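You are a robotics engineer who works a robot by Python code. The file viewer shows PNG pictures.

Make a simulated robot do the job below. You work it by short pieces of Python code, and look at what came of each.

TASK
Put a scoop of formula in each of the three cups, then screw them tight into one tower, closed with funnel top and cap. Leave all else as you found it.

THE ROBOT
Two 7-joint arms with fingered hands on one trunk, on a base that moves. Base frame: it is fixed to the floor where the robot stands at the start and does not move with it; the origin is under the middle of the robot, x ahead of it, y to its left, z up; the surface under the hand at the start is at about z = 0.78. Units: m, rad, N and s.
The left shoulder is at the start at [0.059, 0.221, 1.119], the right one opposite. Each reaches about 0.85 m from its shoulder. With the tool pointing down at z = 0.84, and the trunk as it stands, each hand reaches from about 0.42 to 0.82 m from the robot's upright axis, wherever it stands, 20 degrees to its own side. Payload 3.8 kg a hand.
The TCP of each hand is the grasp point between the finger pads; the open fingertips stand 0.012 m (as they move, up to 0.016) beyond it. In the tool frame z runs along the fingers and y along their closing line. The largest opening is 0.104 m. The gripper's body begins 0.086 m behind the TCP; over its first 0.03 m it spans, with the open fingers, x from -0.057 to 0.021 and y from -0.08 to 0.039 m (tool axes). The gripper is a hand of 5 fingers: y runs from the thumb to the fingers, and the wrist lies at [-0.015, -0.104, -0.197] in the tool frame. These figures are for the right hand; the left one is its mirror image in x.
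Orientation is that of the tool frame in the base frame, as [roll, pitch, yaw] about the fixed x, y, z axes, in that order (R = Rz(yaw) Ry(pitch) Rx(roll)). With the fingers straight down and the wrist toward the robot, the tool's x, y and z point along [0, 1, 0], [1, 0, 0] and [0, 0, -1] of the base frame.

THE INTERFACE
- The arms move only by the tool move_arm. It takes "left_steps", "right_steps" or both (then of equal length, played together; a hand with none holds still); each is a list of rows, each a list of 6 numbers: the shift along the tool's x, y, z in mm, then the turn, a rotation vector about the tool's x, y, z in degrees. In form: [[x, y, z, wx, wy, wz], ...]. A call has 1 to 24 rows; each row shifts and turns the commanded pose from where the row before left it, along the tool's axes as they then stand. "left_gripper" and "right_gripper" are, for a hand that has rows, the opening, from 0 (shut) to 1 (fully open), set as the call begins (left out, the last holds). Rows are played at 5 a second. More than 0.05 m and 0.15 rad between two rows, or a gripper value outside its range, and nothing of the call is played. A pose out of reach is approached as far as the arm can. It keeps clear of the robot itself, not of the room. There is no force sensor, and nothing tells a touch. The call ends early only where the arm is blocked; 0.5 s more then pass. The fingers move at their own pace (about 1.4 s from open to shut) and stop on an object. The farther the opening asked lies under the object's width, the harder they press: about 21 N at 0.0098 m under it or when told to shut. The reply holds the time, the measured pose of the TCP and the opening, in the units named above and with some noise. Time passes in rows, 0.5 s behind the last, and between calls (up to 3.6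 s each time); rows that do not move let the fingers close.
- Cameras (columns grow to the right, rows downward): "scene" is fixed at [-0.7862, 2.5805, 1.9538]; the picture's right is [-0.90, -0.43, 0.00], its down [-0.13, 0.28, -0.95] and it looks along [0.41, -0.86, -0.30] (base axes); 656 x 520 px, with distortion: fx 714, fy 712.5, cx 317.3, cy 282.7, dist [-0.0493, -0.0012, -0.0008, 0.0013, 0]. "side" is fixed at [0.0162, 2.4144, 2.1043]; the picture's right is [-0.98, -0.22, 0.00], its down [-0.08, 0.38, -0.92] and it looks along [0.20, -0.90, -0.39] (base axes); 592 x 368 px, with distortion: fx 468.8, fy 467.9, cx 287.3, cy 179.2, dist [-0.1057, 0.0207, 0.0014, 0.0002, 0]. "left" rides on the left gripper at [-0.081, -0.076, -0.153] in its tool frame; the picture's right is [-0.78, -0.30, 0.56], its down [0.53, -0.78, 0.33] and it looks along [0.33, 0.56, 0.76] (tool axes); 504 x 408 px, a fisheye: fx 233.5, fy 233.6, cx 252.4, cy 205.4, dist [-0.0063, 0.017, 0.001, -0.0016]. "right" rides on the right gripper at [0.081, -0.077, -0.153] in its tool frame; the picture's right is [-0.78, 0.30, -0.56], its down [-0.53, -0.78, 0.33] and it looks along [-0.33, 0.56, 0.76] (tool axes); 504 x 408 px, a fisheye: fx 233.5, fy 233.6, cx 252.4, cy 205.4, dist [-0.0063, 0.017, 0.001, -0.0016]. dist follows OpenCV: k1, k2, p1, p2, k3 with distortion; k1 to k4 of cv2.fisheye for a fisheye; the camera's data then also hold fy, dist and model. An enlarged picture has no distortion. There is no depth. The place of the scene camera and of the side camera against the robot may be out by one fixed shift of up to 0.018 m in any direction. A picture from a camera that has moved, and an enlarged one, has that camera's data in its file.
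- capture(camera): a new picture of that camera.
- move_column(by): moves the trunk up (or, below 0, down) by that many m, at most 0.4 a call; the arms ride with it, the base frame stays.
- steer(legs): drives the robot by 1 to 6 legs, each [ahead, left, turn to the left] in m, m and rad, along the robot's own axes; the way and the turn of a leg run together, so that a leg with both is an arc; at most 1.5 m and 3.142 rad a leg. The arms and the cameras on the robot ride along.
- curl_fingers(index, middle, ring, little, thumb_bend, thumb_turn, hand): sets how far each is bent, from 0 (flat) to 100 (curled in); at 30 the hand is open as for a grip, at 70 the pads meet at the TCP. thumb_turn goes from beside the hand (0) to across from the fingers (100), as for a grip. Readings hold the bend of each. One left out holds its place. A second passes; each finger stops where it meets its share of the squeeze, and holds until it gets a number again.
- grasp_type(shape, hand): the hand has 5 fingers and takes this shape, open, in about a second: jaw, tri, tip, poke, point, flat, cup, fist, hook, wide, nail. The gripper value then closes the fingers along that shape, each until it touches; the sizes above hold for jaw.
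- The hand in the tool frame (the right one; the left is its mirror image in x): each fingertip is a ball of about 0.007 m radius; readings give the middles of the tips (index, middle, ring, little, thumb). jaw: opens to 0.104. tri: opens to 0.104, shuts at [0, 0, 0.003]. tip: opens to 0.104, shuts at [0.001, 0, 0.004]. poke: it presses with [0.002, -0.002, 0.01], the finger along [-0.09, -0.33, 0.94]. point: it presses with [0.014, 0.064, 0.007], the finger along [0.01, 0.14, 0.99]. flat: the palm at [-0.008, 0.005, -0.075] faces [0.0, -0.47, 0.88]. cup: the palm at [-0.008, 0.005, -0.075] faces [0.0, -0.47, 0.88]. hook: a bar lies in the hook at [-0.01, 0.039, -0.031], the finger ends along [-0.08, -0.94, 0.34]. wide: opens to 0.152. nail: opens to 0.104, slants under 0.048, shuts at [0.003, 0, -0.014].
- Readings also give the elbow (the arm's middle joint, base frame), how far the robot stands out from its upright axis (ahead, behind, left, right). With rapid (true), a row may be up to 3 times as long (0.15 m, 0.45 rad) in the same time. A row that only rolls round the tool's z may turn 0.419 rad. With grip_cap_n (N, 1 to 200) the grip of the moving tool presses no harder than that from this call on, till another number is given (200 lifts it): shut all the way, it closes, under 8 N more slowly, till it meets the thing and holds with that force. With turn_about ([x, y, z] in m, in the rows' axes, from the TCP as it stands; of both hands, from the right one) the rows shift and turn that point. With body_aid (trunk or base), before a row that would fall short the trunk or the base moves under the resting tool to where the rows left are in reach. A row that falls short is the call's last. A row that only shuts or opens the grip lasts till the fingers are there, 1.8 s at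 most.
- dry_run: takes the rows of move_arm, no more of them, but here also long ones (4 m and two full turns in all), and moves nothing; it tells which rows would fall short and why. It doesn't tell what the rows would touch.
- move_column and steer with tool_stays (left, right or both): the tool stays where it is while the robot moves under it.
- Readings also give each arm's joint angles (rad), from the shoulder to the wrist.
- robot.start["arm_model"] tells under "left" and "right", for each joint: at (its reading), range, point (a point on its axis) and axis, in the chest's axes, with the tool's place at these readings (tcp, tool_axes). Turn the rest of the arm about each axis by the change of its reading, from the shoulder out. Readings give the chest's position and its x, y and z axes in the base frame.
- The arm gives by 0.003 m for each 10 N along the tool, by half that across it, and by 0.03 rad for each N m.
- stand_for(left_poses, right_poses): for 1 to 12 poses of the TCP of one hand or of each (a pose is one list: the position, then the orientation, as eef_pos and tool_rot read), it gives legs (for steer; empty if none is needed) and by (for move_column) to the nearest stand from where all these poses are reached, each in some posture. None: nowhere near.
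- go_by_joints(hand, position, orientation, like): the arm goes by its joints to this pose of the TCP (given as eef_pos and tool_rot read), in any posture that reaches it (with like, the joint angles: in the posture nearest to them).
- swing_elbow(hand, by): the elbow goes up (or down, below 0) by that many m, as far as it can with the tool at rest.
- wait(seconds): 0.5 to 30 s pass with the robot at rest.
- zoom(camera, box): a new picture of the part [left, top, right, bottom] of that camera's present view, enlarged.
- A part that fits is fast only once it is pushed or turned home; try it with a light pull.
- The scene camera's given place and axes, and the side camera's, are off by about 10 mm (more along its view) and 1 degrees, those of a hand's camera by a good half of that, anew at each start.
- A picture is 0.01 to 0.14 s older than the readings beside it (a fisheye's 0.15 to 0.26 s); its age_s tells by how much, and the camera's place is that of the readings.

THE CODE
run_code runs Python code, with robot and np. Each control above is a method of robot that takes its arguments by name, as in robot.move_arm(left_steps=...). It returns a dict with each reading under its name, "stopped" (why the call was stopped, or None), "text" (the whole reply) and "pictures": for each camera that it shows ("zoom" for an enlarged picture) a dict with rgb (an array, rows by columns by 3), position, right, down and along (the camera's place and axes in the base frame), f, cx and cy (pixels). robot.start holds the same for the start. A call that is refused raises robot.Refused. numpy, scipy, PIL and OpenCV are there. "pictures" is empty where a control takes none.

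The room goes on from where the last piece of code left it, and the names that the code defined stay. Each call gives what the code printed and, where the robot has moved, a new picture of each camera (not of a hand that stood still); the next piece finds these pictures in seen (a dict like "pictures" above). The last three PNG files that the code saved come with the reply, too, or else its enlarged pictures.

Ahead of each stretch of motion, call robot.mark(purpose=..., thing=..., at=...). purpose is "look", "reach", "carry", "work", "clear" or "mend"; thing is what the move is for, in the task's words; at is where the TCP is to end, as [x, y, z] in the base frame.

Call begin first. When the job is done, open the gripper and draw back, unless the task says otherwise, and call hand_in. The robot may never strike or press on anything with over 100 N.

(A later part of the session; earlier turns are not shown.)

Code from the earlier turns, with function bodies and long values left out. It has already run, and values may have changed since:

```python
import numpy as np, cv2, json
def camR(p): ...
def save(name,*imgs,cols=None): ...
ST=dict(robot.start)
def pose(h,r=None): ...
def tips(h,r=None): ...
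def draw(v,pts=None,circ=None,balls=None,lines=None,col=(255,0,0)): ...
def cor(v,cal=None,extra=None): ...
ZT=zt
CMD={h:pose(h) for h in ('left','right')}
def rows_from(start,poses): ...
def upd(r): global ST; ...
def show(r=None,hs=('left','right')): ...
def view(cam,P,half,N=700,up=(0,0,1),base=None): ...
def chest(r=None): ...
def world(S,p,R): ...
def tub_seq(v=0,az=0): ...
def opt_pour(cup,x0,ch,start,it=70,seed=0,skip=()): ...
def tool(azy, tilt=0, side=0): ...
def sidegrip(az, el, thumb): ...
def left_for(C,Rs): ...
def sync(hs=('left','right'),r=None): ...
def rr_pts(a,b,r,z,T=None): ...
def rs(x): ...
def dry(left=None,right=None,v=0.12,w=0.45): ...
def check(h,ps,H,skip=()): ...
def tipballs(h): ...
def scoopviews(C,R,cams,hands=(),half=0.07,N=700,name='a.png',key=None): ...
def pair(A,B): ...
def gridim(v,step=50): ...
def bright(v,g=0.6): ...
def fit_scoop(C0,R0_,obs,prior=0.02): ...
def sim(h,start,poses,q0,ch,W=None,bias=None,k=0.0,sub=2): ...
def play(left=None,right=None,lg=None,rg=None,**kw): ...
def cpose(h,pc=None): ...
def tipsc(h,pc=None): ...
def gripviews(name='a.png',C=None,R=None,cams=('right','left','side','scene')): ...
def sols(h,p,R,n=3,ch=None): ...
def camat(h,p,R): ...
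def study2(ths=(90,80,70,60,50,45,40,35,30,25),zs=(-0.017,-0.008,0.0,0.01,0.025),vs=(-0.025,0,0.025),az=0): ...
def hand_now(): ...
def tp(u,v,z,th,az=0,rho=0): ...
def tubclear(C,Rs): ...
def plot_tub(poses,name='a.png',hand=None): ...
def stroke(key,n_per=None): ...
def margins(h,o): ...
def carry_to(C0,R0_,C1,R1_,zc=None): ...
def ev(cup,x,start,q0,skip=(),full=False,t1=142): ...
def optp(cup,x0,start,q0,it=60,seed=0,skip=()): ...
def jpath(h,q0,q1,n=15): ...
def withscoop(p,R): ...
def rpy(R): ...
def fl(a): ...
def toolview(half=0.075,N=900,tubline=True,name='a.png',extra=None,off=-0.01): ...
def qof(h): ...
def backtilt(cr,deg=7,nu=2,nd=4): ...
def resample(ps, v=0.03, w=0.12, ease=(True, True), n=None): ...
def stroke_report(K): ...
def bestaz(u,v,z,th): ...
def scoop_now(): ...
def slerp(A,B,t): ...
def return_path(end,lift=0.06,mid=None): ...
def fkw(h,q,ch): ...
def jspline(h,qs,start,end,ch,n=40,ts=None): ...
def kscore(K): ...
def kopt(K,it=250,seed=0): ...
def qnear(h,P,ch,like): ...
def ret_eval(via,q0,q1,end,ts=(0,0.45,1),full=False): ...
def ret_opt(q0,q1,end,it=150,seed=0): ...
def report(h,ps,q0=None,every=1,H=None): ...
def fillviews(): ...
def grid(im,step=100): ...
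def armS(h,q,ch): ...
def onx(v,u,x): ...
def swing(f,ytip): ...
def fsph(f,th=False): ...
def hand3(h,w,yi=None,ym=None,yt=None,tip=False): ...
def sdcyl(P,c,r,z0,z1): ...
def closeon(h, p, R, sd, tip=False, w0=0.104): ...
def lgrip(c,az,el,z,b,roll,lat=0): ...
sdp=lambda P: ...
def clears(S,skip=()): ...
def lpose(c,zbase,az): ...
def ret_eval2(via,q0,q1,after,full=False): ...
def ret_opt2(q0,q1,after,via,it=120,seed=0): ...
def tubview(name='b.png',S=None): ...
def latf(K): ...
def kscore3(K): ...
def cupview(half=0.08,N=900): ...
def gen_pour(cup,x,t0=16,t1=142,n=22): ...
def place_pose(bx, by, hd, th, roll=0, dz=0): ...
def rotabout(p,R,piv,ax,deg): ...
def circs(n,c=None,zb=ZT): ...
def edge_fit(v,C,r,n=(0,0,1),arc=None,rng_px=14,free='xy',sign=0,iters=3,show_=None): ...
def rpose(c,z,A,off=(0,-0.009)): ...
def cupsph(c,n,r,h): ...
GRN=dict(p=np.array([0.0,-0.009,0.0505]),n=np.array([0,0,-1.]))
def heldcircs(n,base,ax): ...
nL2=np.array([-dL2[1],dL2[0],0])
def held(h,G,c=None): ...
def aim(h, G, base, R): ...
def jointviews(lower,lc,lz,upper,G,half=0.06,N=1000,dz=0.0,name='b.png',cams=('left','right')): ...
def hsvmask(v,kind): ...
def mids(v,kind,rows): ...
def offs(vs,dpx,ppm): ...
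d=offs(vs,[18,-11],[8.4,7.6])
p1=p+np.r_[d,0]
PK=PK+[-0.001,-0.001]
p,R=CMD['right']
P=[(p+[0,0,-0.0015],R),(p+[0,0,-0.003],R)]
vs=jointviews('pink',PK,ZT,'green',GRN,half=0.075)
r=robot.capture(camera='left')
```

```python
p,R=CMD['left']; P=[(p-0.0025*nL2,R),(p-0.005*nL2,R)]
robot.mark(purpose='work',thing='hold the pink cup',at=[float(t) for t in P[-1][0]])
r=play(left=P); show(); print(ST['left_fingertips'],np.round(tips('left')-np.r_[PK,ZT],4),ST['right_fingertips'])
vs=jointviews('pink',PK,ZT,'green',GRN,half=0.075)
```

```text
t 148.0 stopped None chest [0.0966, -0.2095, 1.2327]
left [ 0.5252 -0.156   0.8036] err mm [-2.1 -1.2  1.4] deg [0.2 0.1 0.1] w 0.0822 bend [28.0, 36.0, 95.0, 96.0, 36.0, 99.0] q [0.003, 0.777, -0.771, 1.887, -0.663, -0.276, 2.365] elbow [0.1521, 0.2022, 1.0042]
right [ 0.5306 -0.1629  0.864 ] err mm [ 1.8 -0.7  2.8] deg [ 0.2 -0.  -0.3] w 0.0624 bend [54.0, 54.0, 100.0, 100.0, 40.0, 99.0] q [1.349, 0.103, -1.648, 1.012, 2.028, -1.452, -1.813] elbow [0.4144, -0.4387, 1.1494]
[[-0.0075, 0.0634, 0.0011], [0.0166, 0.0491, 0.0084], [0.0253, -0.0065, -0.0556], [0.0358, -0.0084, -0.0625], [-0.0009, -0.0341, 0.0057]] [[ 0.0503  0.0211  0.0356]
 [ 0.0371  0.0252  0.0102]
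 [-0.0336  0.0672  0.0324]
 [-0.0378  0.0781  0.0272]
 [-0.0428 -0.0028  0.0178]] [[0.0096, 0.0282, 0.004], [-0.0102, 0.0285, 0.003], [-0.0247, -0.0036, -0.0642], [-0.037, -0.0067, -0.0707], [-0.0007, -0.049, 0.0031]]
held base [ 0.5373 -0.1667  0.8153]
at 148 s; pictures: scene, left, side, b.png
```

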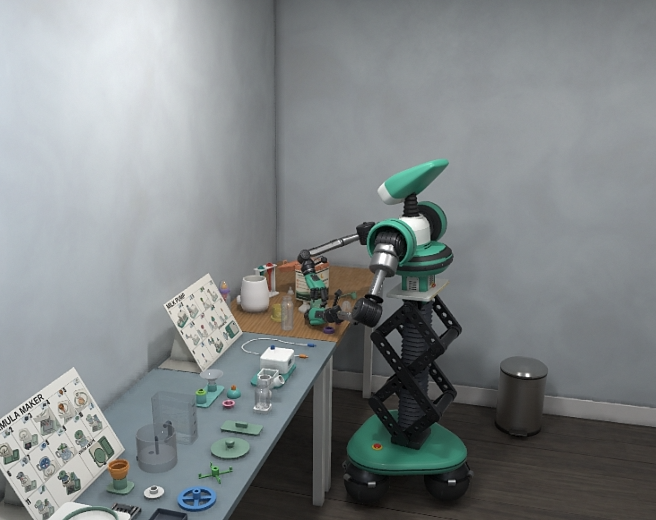

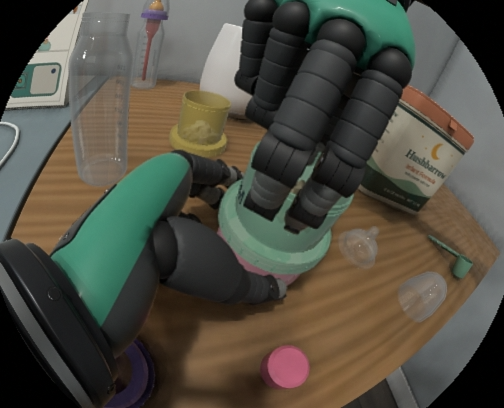

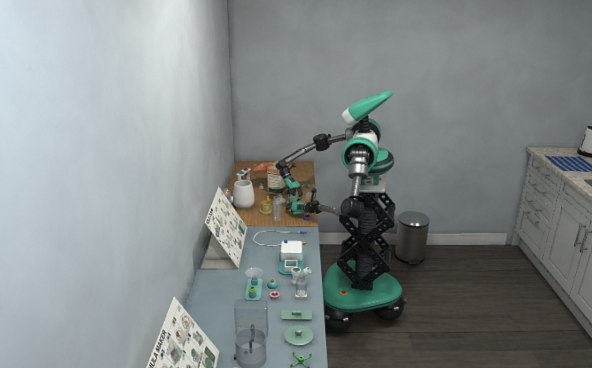

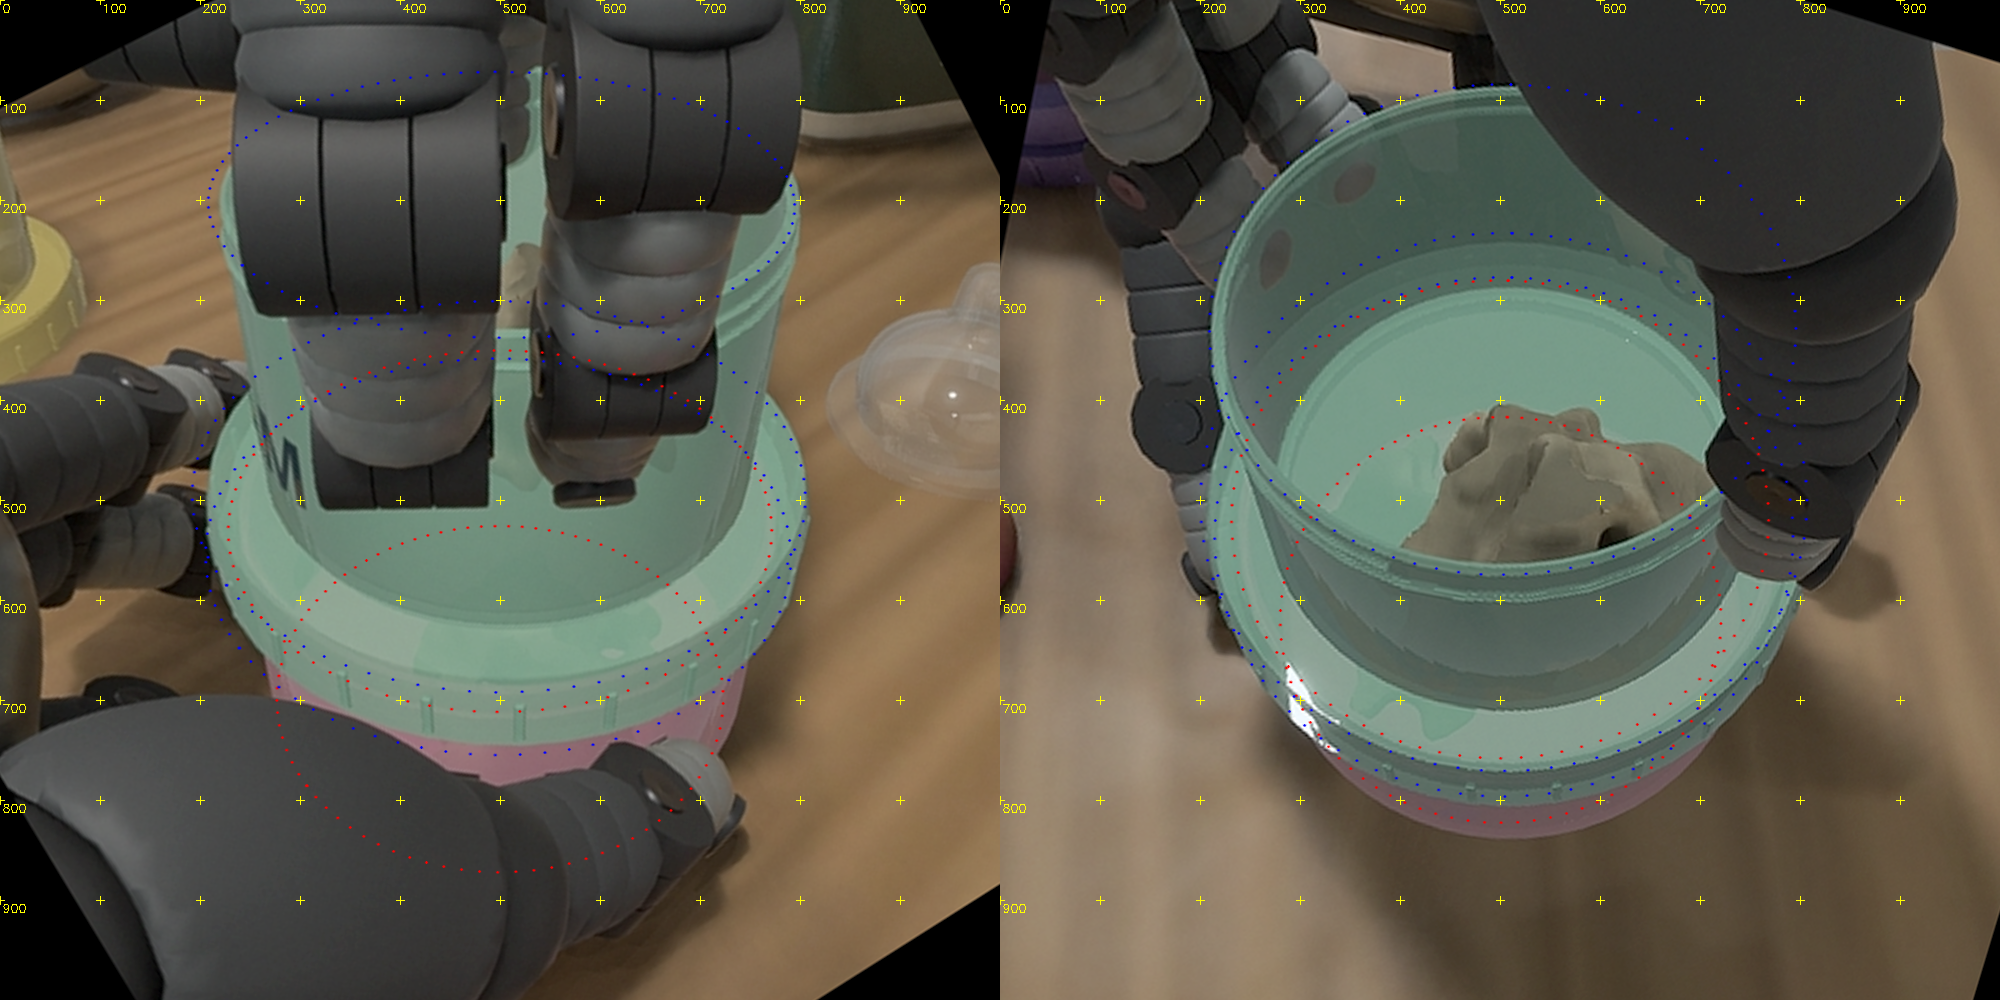

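```python
def handnow(h):
    t=np.array(ST[h+'_fingertips']); return hand3(h,0,t[0,1],t[1,1],t[4,1])
AX=np.array([0.5378,-0.1675])
def turn_poses(ax,A0,A1,z0,z1,off=(0,-0.009),step=16,ease=True):
    n=int(np.ceil(abs(A1-A0)/step))+1; wt=np.ones(n); wt[0]=0.45; wt[-1]=0.55; t=np.cumsum(wt)/wt.sum()
    return [rpose(ax,z0+(z1-z0)*k,A0+(A1-A0)*k,off) for k in t]
print(CMD['right'][0],rpose(AX,0.861,150)[0])
ch=chest(); WL=np.r_[world(handnow('left'),*pose('left')),armS('left',qof('left'),ch)]
sw=turn_poses(AX,150,-50,0.863,0.860,step=10); H=handnow('right')
def closest(A,B):
    D=np.linalg.norm(A[:,None,:3]-B[None,:,:3],axis=2)-A[:,None,3]-B[None,:,3]; i,j=np.unravel_index(D.argmin(),D.shape); return round(D.min()*1e3),int(i),int(j)
print([closest(WL,world(H,*a)) for a in sw])
sw=turn_poses(AX,150,-50,0.8612,0.8585,step=9.5); _=dry(right=sw)
o=sim('right',None,sw,qof('right'),ch); print(margins('right',o).min(1).round(2),np.round(o[-1],2))
print(ST["right joints allow a turn about the tool's z of"])
```

```text
[ 0.5288 -0.1622  0.8612] [ 0.53  -0.163  0.861]
[(22, 58, 23), (19, 71, 23), (13, 71, 23), (8, 70, 23), (7, 70, 23), (6, 1, 23), (6, 2, 23), (8, 3, 23), (11, 6, 25), (11, 4, 12), (12, 6, 13), (13, 7, 13), (15, 7, 13), (18, 8, 13), (21, 9, 13), (25, 11, 13), (30, 12, 13), (29, 61, 69), (28, 60, 69), (28, 60, 69), (29, 71, 67)]
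every row is in reach
right fingertips at the last pose, as now bent (base frame): [[0.568, -0.191, 0.855], [0.554, -0.203, 0.856], [0.522, -0.188, 0.924], [0.511, -0.194, 0.93], [0.512, -0.138, 0.856]]
[0.52 0.59 0.65 0.71 0.76 0.8  0.8  0.73 0.65 0.61 0.63 0.68 0.69 0.68 0.68 0.7  0.63 0.52 0.41 0.31 0.22 0.14 0.1 ] [ 1.16  0.05 -1.59  1.48  0.61 -1.91  2.23  0.39 -0.42  1.1   0.  ]
Traceback (most recent call last):
  File "code161", line 16, in <module>
    print(ST["right joints allow a turn about the tool's z of"])
          ~~^^^^^^^^^^^^^^^^^^^^^^^^^^^^^^^^^^^^^^^^^^^^^^^^^^^
KeyError: "right joints allow a turn about the tool's z of"
at 148 s; pictures: scene, side
```

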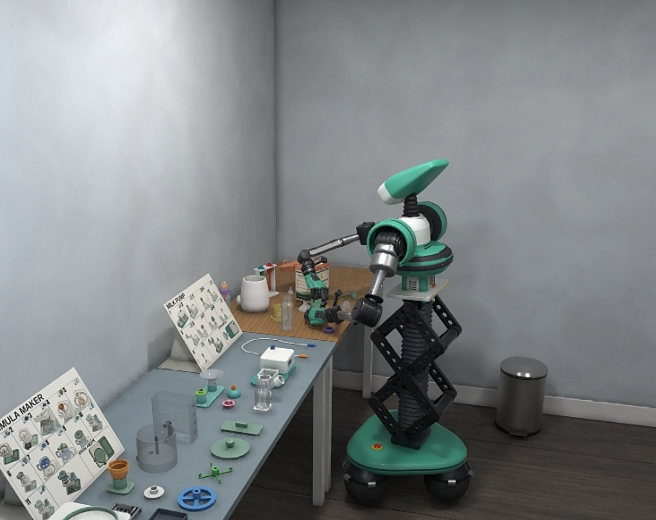

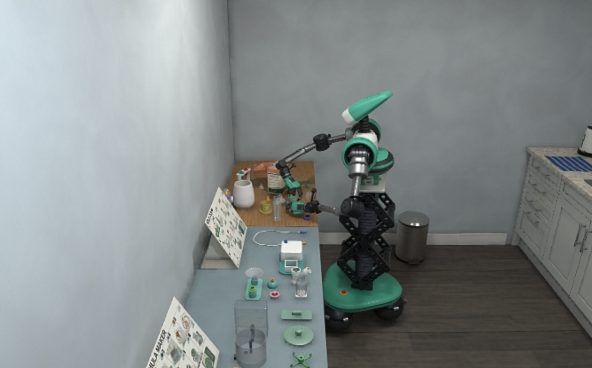

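```python
sw=turn_poses(AX,150,60,0.8612,0.8600,step=8.0)
rr=np.array(rows_from(CMD['right'],sw)); print(len(sw),np.linalg.norm(rr[:,3:],axis=1).max())
robot.mark(purpose='work',thing='screw the green cup onto the pink cup',at=[float(t) for t in sw[-1][0]])
r=play(right=sw); show(); print(ST['left_fingertips'],ST['right_fingertips'])
vs=jointviews('pink',AX,ZT,'green',GRN,half=0.075)
```

```text
13 7.50000000000002
t 151.0 stopped None chest [0.0966, -0.2099, 1.2315]
left [ 0.5252 -0.1559  0.8034] err mm [-2.1 -1.1  1.2] deg [0.2 0.1 0.1] w 0.0815 bend [28.0, 36.0, 95.0, 96.0, 36.0, 99.0] q [0.007, 0.78, -0.775, 1.89, -0.66, -0.278, 2.363] elbow [0.1537, 0.2002, 1.0025]
right [ 0.5437 -0.1612  0.8639] err mm [ 1.4 -1.5  3.9] deg [ 0.2 -0.5  0.1] w 0.0629 bend [53.0, 53.0, 100.0, 100.0, 39.0, 99.0] q [1.513, 0.475, -1.918, 1.756, 1.077, -0.583, 0.466] elbow [0.4007, -0.5452, 1.1834]
[[-0.0075, 0.0634, 0.0011], [0.0157, 0.0482, 0.0077], [0.0253, -0.0065, -0.0556], [0.0358, -0.0084, -0.0625], [-0.0009, -0.0341, 0.0057]] [[0.0079, 0.029, 0.0039], [-0.0098, 0.0284, 0.0043], [-0.0247, -0.0036, -0.0642], [-0.037, -0.0067, -0.0707], [-0.0008, -0.0481, 0.003]]
held base [ 0.5418 -0.1693  0.8139]
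at 151 s; pictures: scene, right, side, b.png
```

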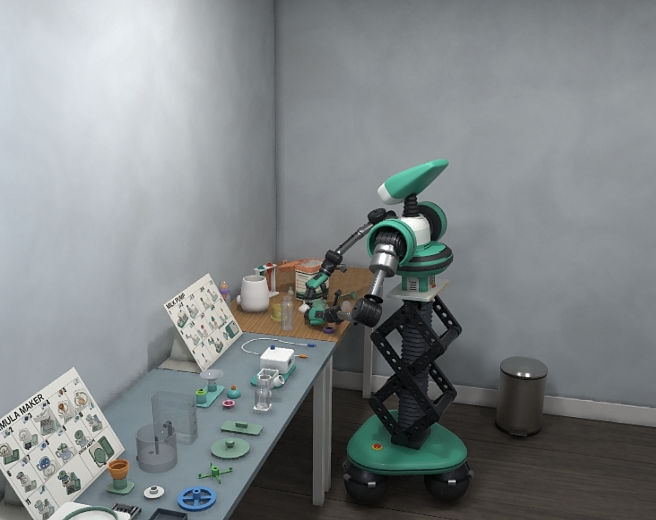

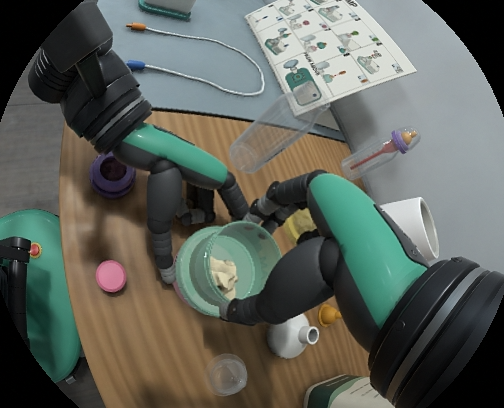

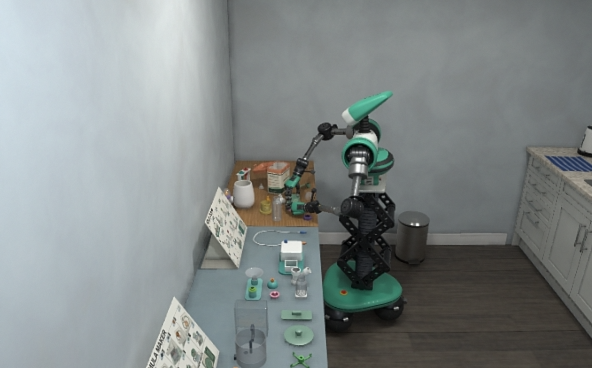

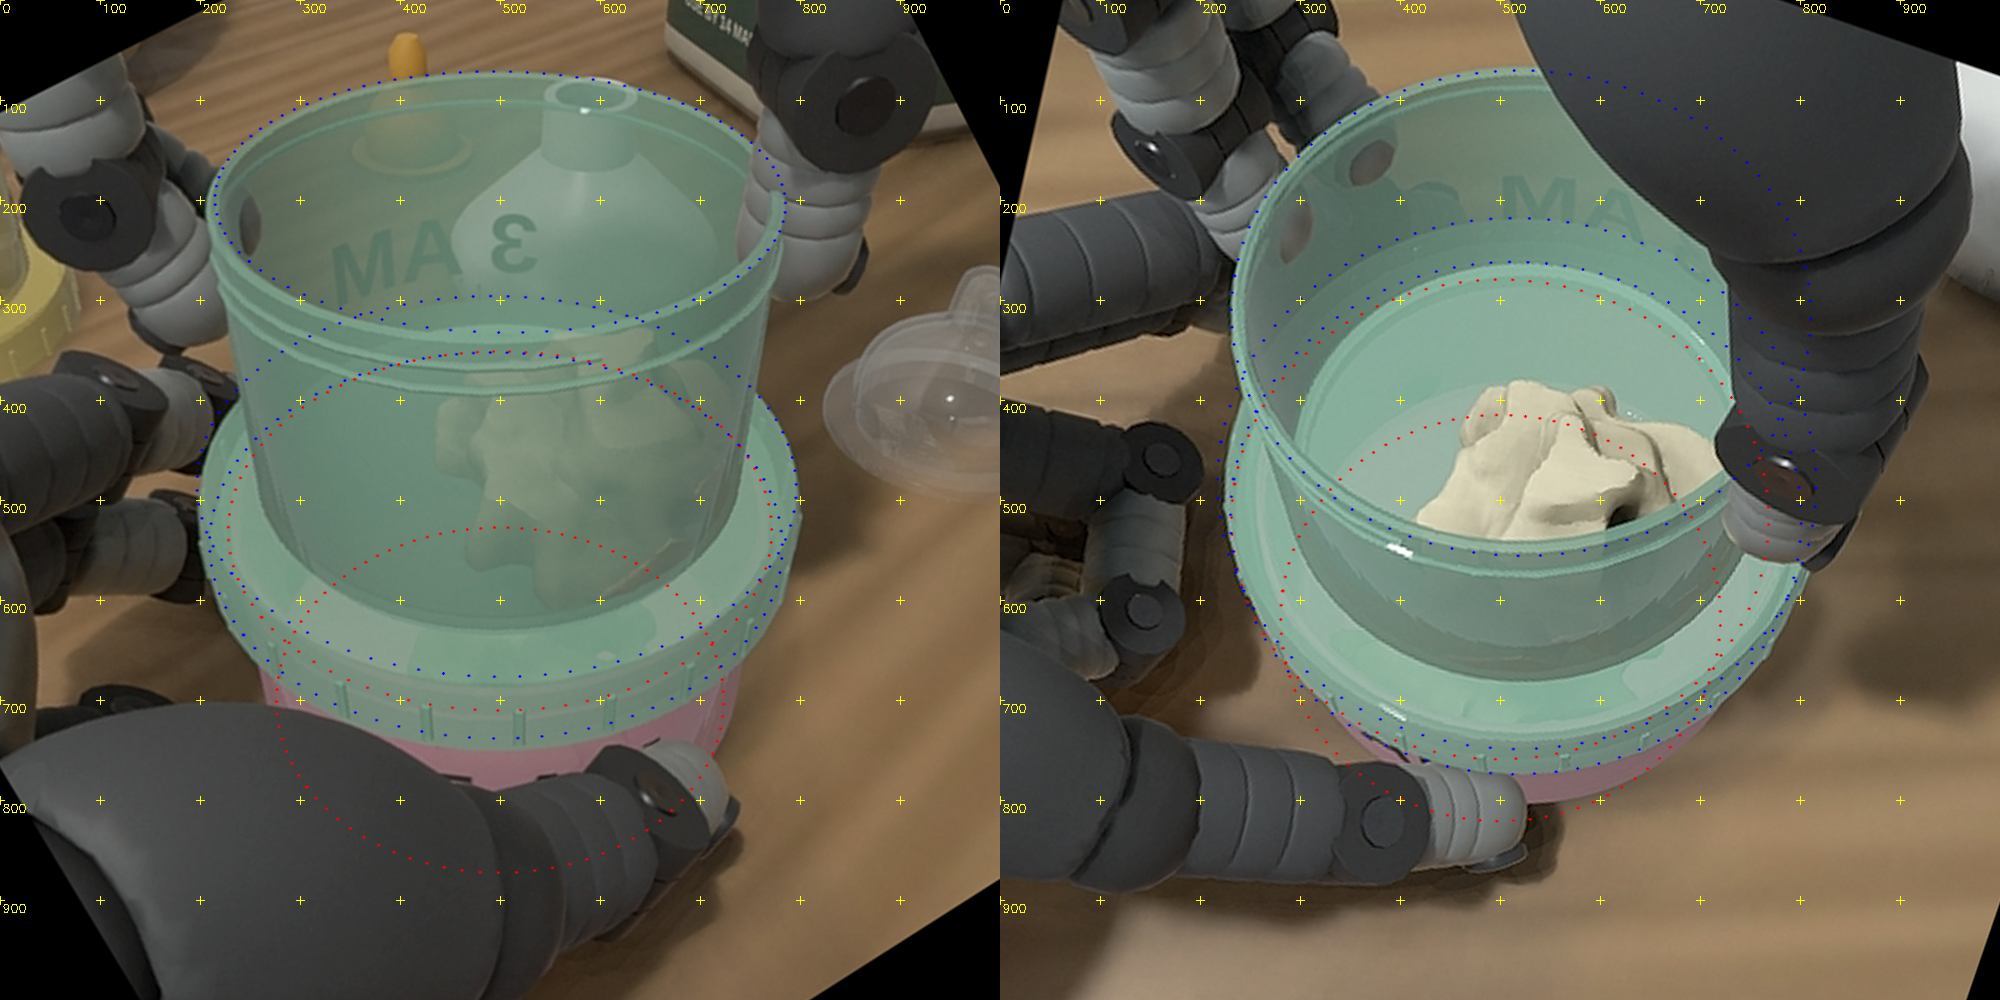

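```python
AX=np.array([0.5385,-0.1675])
sw=turn_poses(AX,60,-38,0.8600,0.8595,step=8.2)
o=sim('right',None,sw,qof('right'),chest()); print(margins('right',o).min(1).round(2))
robot.mark(purpose='work',thing='screw the green cup onto the pink cup',at=[float(t) for t in sw[-1][0]])
vs0=vs
r=play(right=sw); show(); print(ST['left_fingertips'],ST['right_fingertips'])
vs=jointviews('pink',AX,ZT,'green',GRN,half=0.075)
```

```text
[0.66 0.7  0.7  0.69 0.68 0.69 0.7  0.6  0.5  0.4  0.31 0.23 0.19]
t 154.2 stopped None chest [0.0966, -0.2098, 1.2317]
left [ 0.5258 -0.1562  0.8032] err mm [-1.5 -1.4  1. ] deg [ 0.2 -0.   0.2] w 0.0809 bend [28.0, 35.0, 95.0, 96.0, 36.0, 99.0] q [0.007, 0.777, -0.773, 1.887, -0.66, -0.276, 2.363] elbow [0.156, 0.1993, 1.0038]
right [ 0.5465 -0.1743  0.8624] err mm [ 0.9 -1.3  2.9] deg [ 0.  -0.2 -0.1] w 0.0653 bend [52.0, 53.0, 100.0, 100.0, 37.0, 99.0] q [1.187, 0.122, -1.614, 1.588, 0.567, -1.827, 2.087] elbow [0.3959, -0.4442, 1.0973]
[[-0.0075, 0.0634, 0.0011], [0.017, 0.0506, 0.0081], [0.0253, -0.0065, -0.0556], [0.0358, -0.0084, -0.0625], [-0.0014, -0.0325, 0.0057]] [[0.009, 0.0304, 0.0035], [-0.0098, 0.0303, 0.0032], [-0.0247, -0.0036, -0.0642], [-0.037, -0.0067, -0.0707], [0.0002, -0.047, 0.0043]]
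held base [ 0.5391 -0.1695  0.8127]
at 154 s; pictures: scene, right, side, b.png
```

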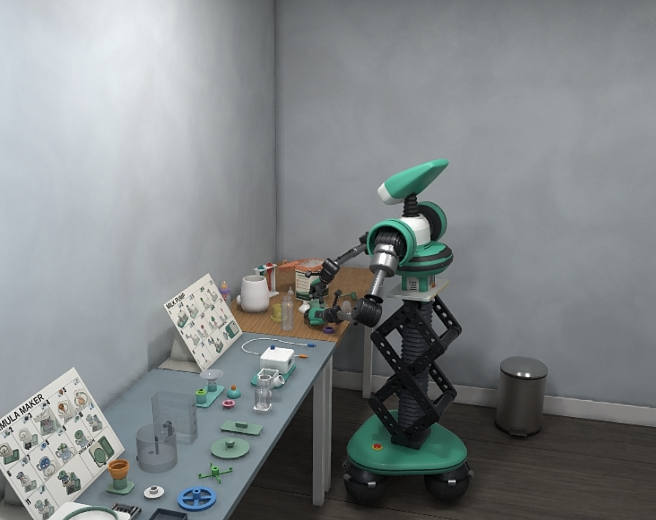

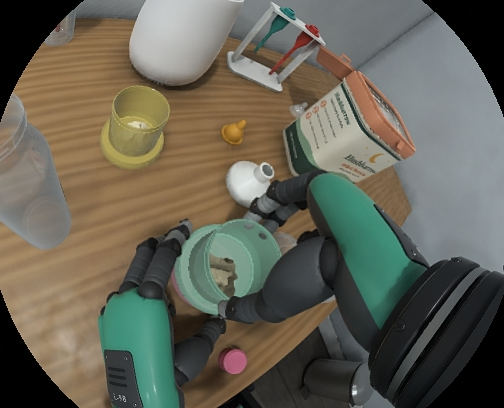

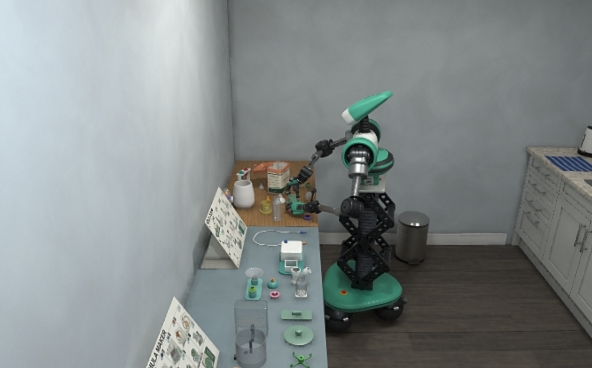

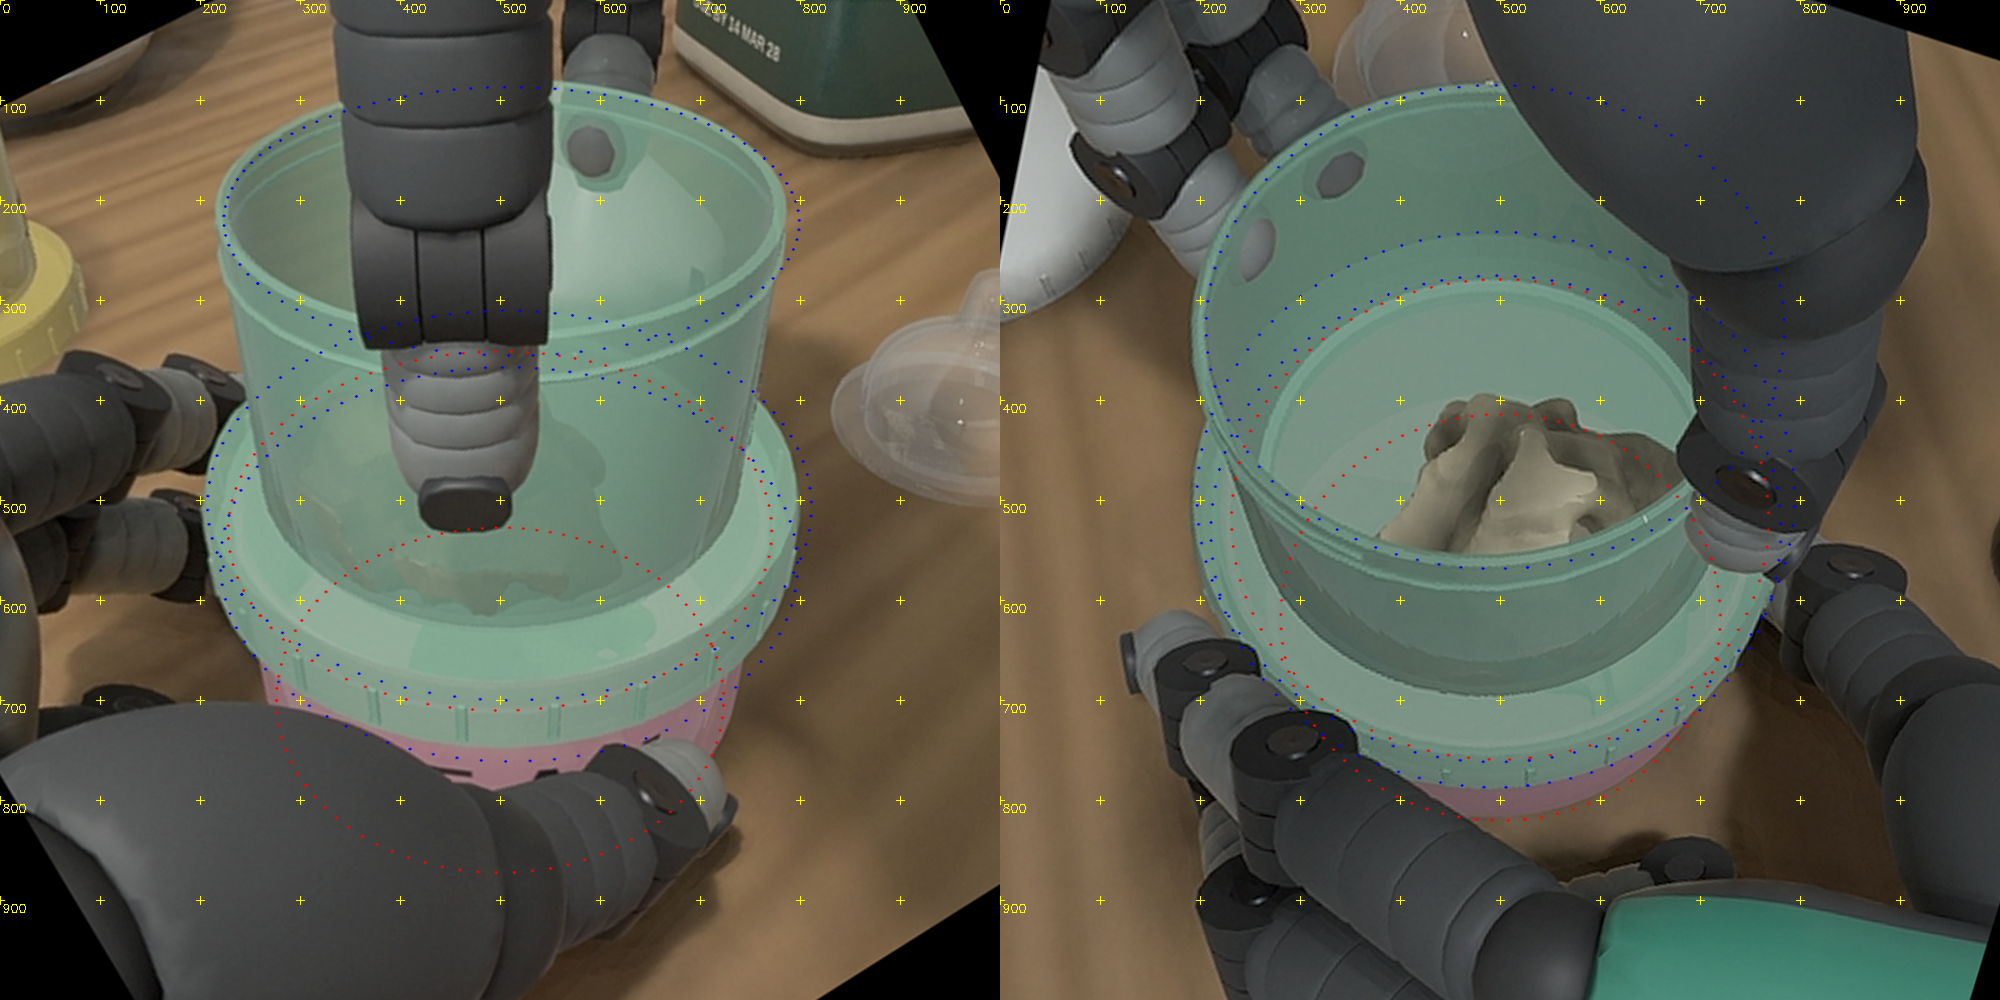

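```python
AX=np.array([0.5393,-0.1680])
def regrip_path(ax,A0,A1,z,lift=0.014,off1=(0,-0.003),z1=None):
    p,R=CMD['right']; c=np.r_[ax,z]; z1=z if z1 is None else z1
    P=[(p+[0,0,(z-p[2])*0.5],R),(0.6*np.r_[p[:2],z]+0.4*c,R),(0.2*np.r_[p[:2],z]+0.8*c,R)]
    P+=[(c+[0,0,lift*0.4],tool(A0+4)),(c+[0,0,lift],tool(A0+12))]
    n=int(np.ceil((A1-A0-24)/21)); P+=[(c+[0,0,lift],tool(A0+12+(A1-A0-24)*(k+1)/n)) for k in range(n)]
    P+=[rpose(ax,z+lift*0.4+0.6*(z1-z),A1-4,np.array(off1)*0.5),rpose(ax,z1,A1,off1)]
    return P
P=regrip_path(AX,-38,140,0.8615)
WL=np.r_[world(handnow('left'),*pose('left')),armS('left',qof('left'),chest())]; Ho=hand3('right',0.088)
print([closest(WL,world(Ho,*a))[0] for a in resample(P,w=0.15,ease=(False,False))]); print(np.round(rows_from(CMD['right'],P),1))
o=sim('right',None,resample([CMD['right']]+P,w=0.1),qof('right'),chest()); print(margins('right',o).min(),np.round(o[-1],2))
```

```text
[27, 33, 36, 40, 36, 31, 27, 23, 19, 16, 13, 11, 10, 10, 10, 10, 10, 11, 14, 17, 16]
[[  0.    0.   -1.    0.    0.    0. ]
 [  0.   -3.2  -1.    0.    0.    0. ]
 [  0.   -3.2   0.    0.    0.    0. ]
 [  0.   -1.6  -5.6   0.    0.   -4. ]
 [  0.    0.   -8.4   0.    0.   -8. ]
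 [  0.    0.    0.    0.    0.  -19.2]
 [  0.    0.    0.    0.    0.  -19.2]
 [  0.    0.    0.    0.    0.  -19.2]
 [  0.    0.    0.    0.    0.  -19.2]
 [  0.    0.    0.    0.    0.  -19.3]
 [  0.    0.    0.    0.    0.  -19.2]
 [  0.    0.    0.    0.    0.  -19.2]
 [  0.    0.    0.    0.    0.  -19.2]
 [  0.2   1.5   8.4   0.    0.   -8. ]
 [  0.2   1.5   5.6   0.    0.   -4. ]]
0.179231985954033 [ 1.37  0.16 -1.69  1.07  2.08 -1.33 -1.69  0.41 -0.46  1.15  0.  ]
at 154 s; pictures: none, as the robot has not moved
```

```python
P=[CMD['right']]+P
robot.mark(purpose='reach',thing='green cup, second grip for screwing',at=[float(t) for t in P[-1][0]])
r=play(right=P,rg=0.85); show(); print(ST['left_fingertips'],ST['right_fingertips'])
def towerviews(items,P0,half=0.075,N=1000,cams=('left','right'),name='b.png'):
    ims=[]; vs=[]
    for c in cams:
        v=view(c,P0,half,N=N); w=cor(bright(v,0.8)); ims.append(grid(draw(w,circ=sum([circs(n,cc,zb) for n,cc,zb in items],[])))); vs.append(v)
    save(name,*ims); return vs
vs=towerviews([('pink',AX,ZT),('green',AX,ZT+0.033)],np.r_[AX,ZT+0.04])
```

```text
t 158.8 stopped None chest [0.0971, -0.2096, 1.2314]
left [ 0.5262 -0.1565  0.8019] err mm [-1.1 -1.7 -0.3] deg [0.1 0.2 0.3] w 0.0799 bend [28.0, 35.0, 95.0, 96.0, 36.0, 98.0] q [0.007, 0.775, -0.773, 1.887, -0.66, -0.279, 2.363] elbow [0.1542, 0.1981, 1.0036]
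right [ 0.538  -0.1666  0.8616] err mm [ 1.  -0.5  0.1] deg [-0.2  0.1 -0.1] w 0.0875 bend [36.0, 36.0, 95.0, 96.0, 37.0, 98.0] q [1.332, 0.169, -1.618, 1.077, 2.011, -1.367, -1.669] elbow [0.4094, -0.4561, 1.1373]
[[-0.0075, 0.0634, 0.0011], [0.017, 0.0506, 0.0081], [0.0253, -0.0065, -0.0556], [0.0358, -0.0084, -0.0625], [-0.0026, -0.0316, 0.0059]] [[0.0078, 0.0526, 0.0038], [-0.0088, 0.0527, 0.004], [-0.0246, -0.0068, -0.0554], [-0.0354, -0.0086, -0.0622], [-0.0004, -0.0519, 0.0035]]
at 159 s; pictures: scene, right, side, b.png
```

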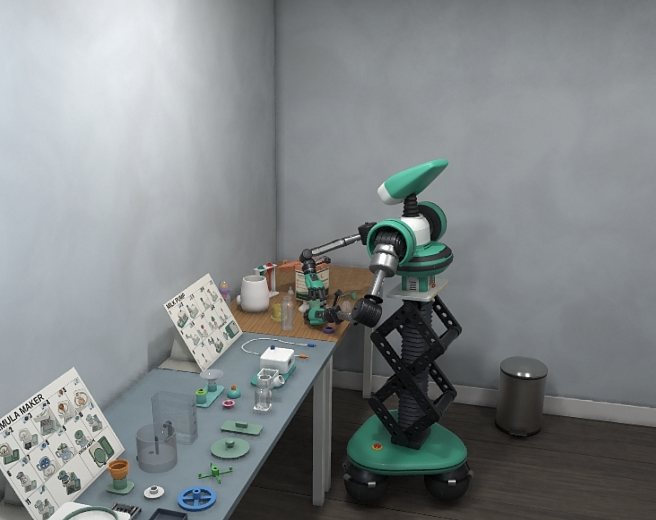

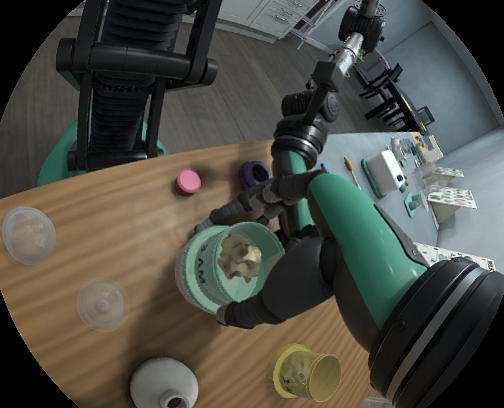

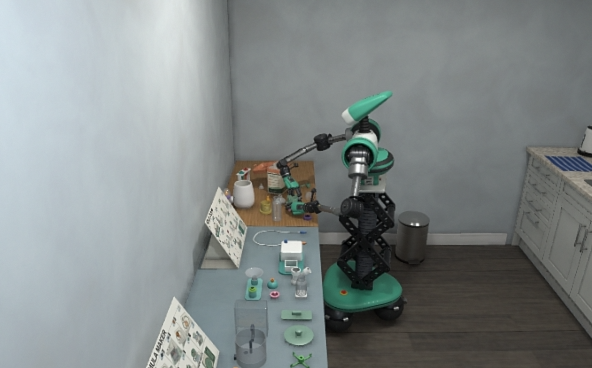

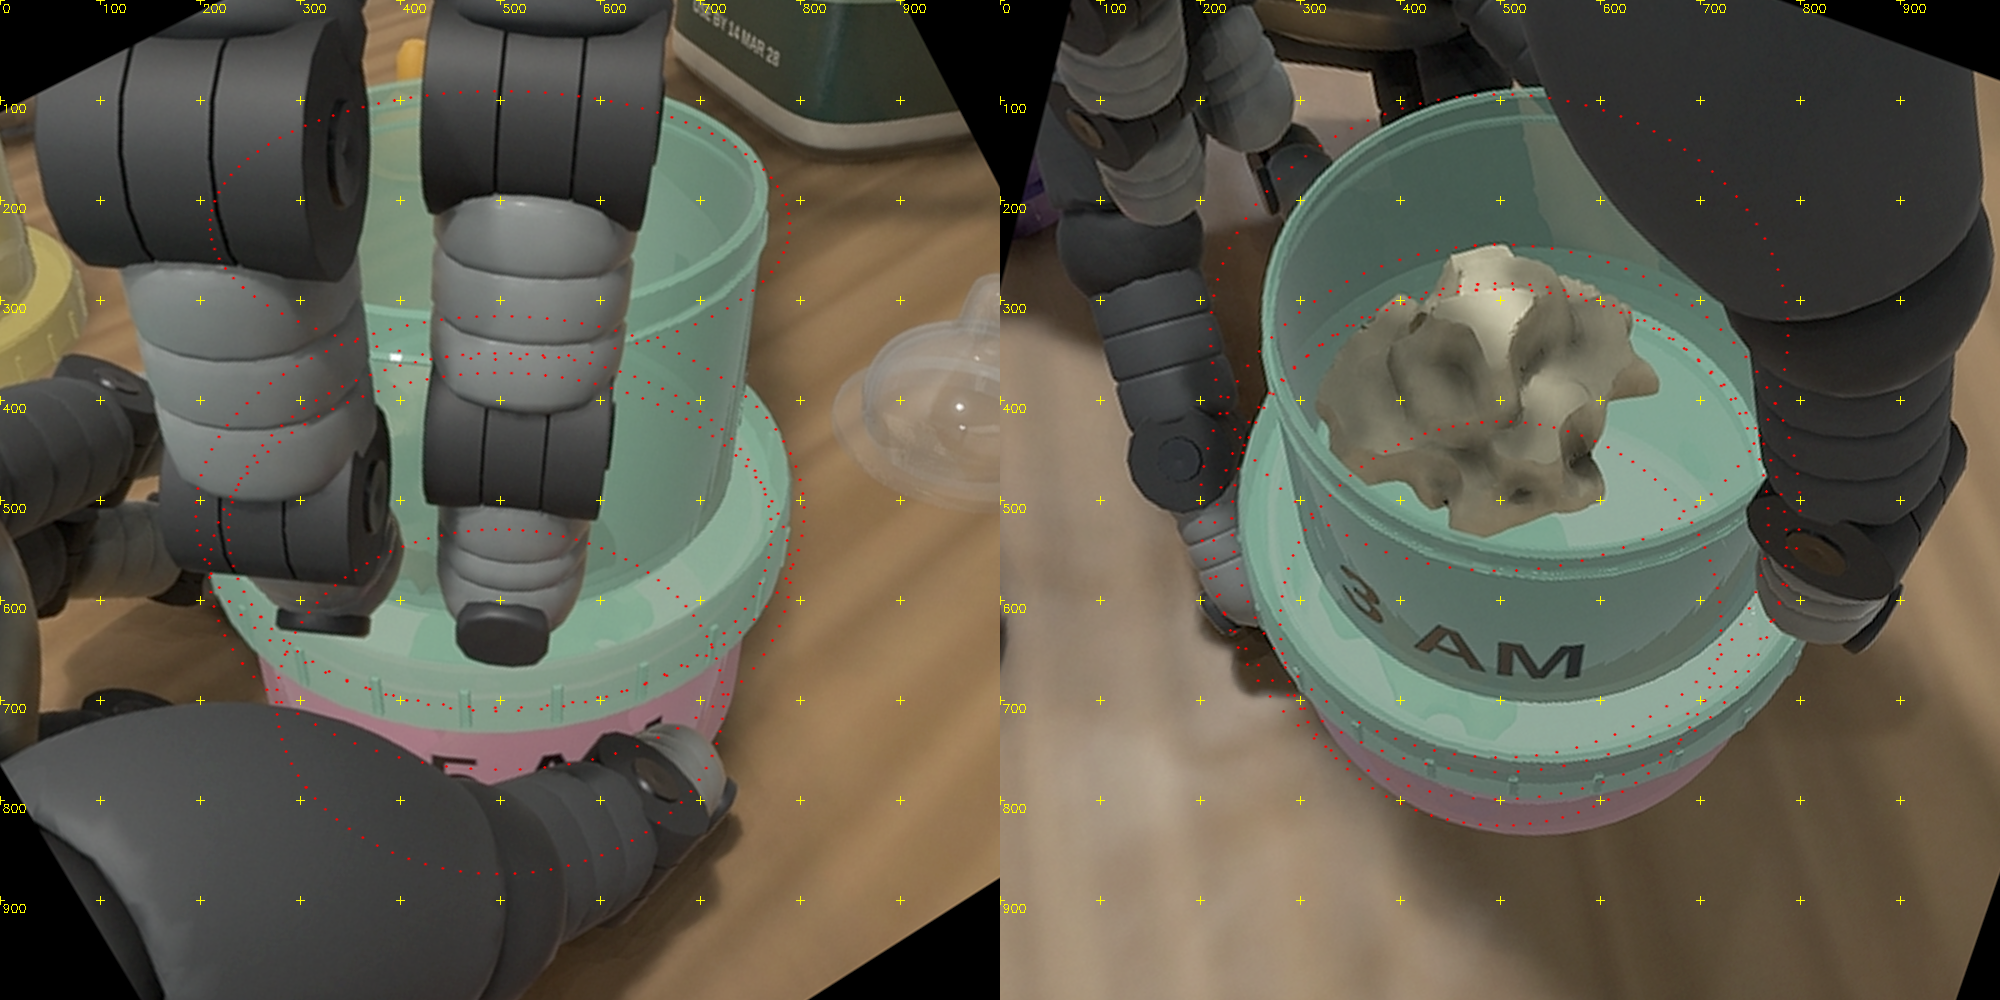

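```python
AX=np.array([0.5445,-0.1688]); err=(pose('right')[0]-CMD['right'][0])[:2]
T=rpose(AX-0.5*err,0.8615,140,(0,-0.003))
robot.mark(purpose='reach',thing='green cup, second grip for screwing',at=[float(t) for t in T[0]])
r=play(right=[T]*6,rg=0.55); show(); print(ST['left_fingertips'],ST['right_fingertips'])
vs=towerviews([('pink',AX,ZT),('green',AX,ZT+0.033)],np.r_[AX,ZT+0.04])
```

```text
t 160.5 stopped None chest [0.097, -0.2099, 1.2314]
left [ 0.526  -0.1561  0.8022] err mm [-1.3 -1.3 -0. ] deg [ 0.1 -0.   0.3] w 0.0803 bend [28.0, 35.0, 95.0, 96.0, 36.0, 98.0] q [0.005, 0.775, -0.77, 1.888, -0.663, -0.279, 2.365] elbow [0.1563, 0.1978, 1.0039]
right [ 0.5409 -0.168   0.8626] err mm [-0.8 -1.4  1.1] deg [-0.   0.1 -0.3] w 0.0625 bend [46.0, 45.0, 100.0, 100.0, 47.0, 99.0] q [1.332, 0.161, -1.613, 1.052, 2.011, -1.375, -1.681] elbow [0.4111, -0.4551, 1.1388]
[[-0.0068, 0.0633, 0.0009], [0.017, 0.0506, 0.0081], [0.0253, -0.0065, -0.0556], [0.0358, -0.0084, -0.0625], [-0.0026, -0.0316, 0.0059]] [[0.0081, 0.0378, 0.0033], [-0.0088, 0.0399, 0.0041], [-0.0245, -0.0058, -0.0638], [-0.0367, -0.0068, -0.0686], [0.0011, -0.039, 0.0029]]
at 161 s; pictures: scene, right, side, b.png
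```

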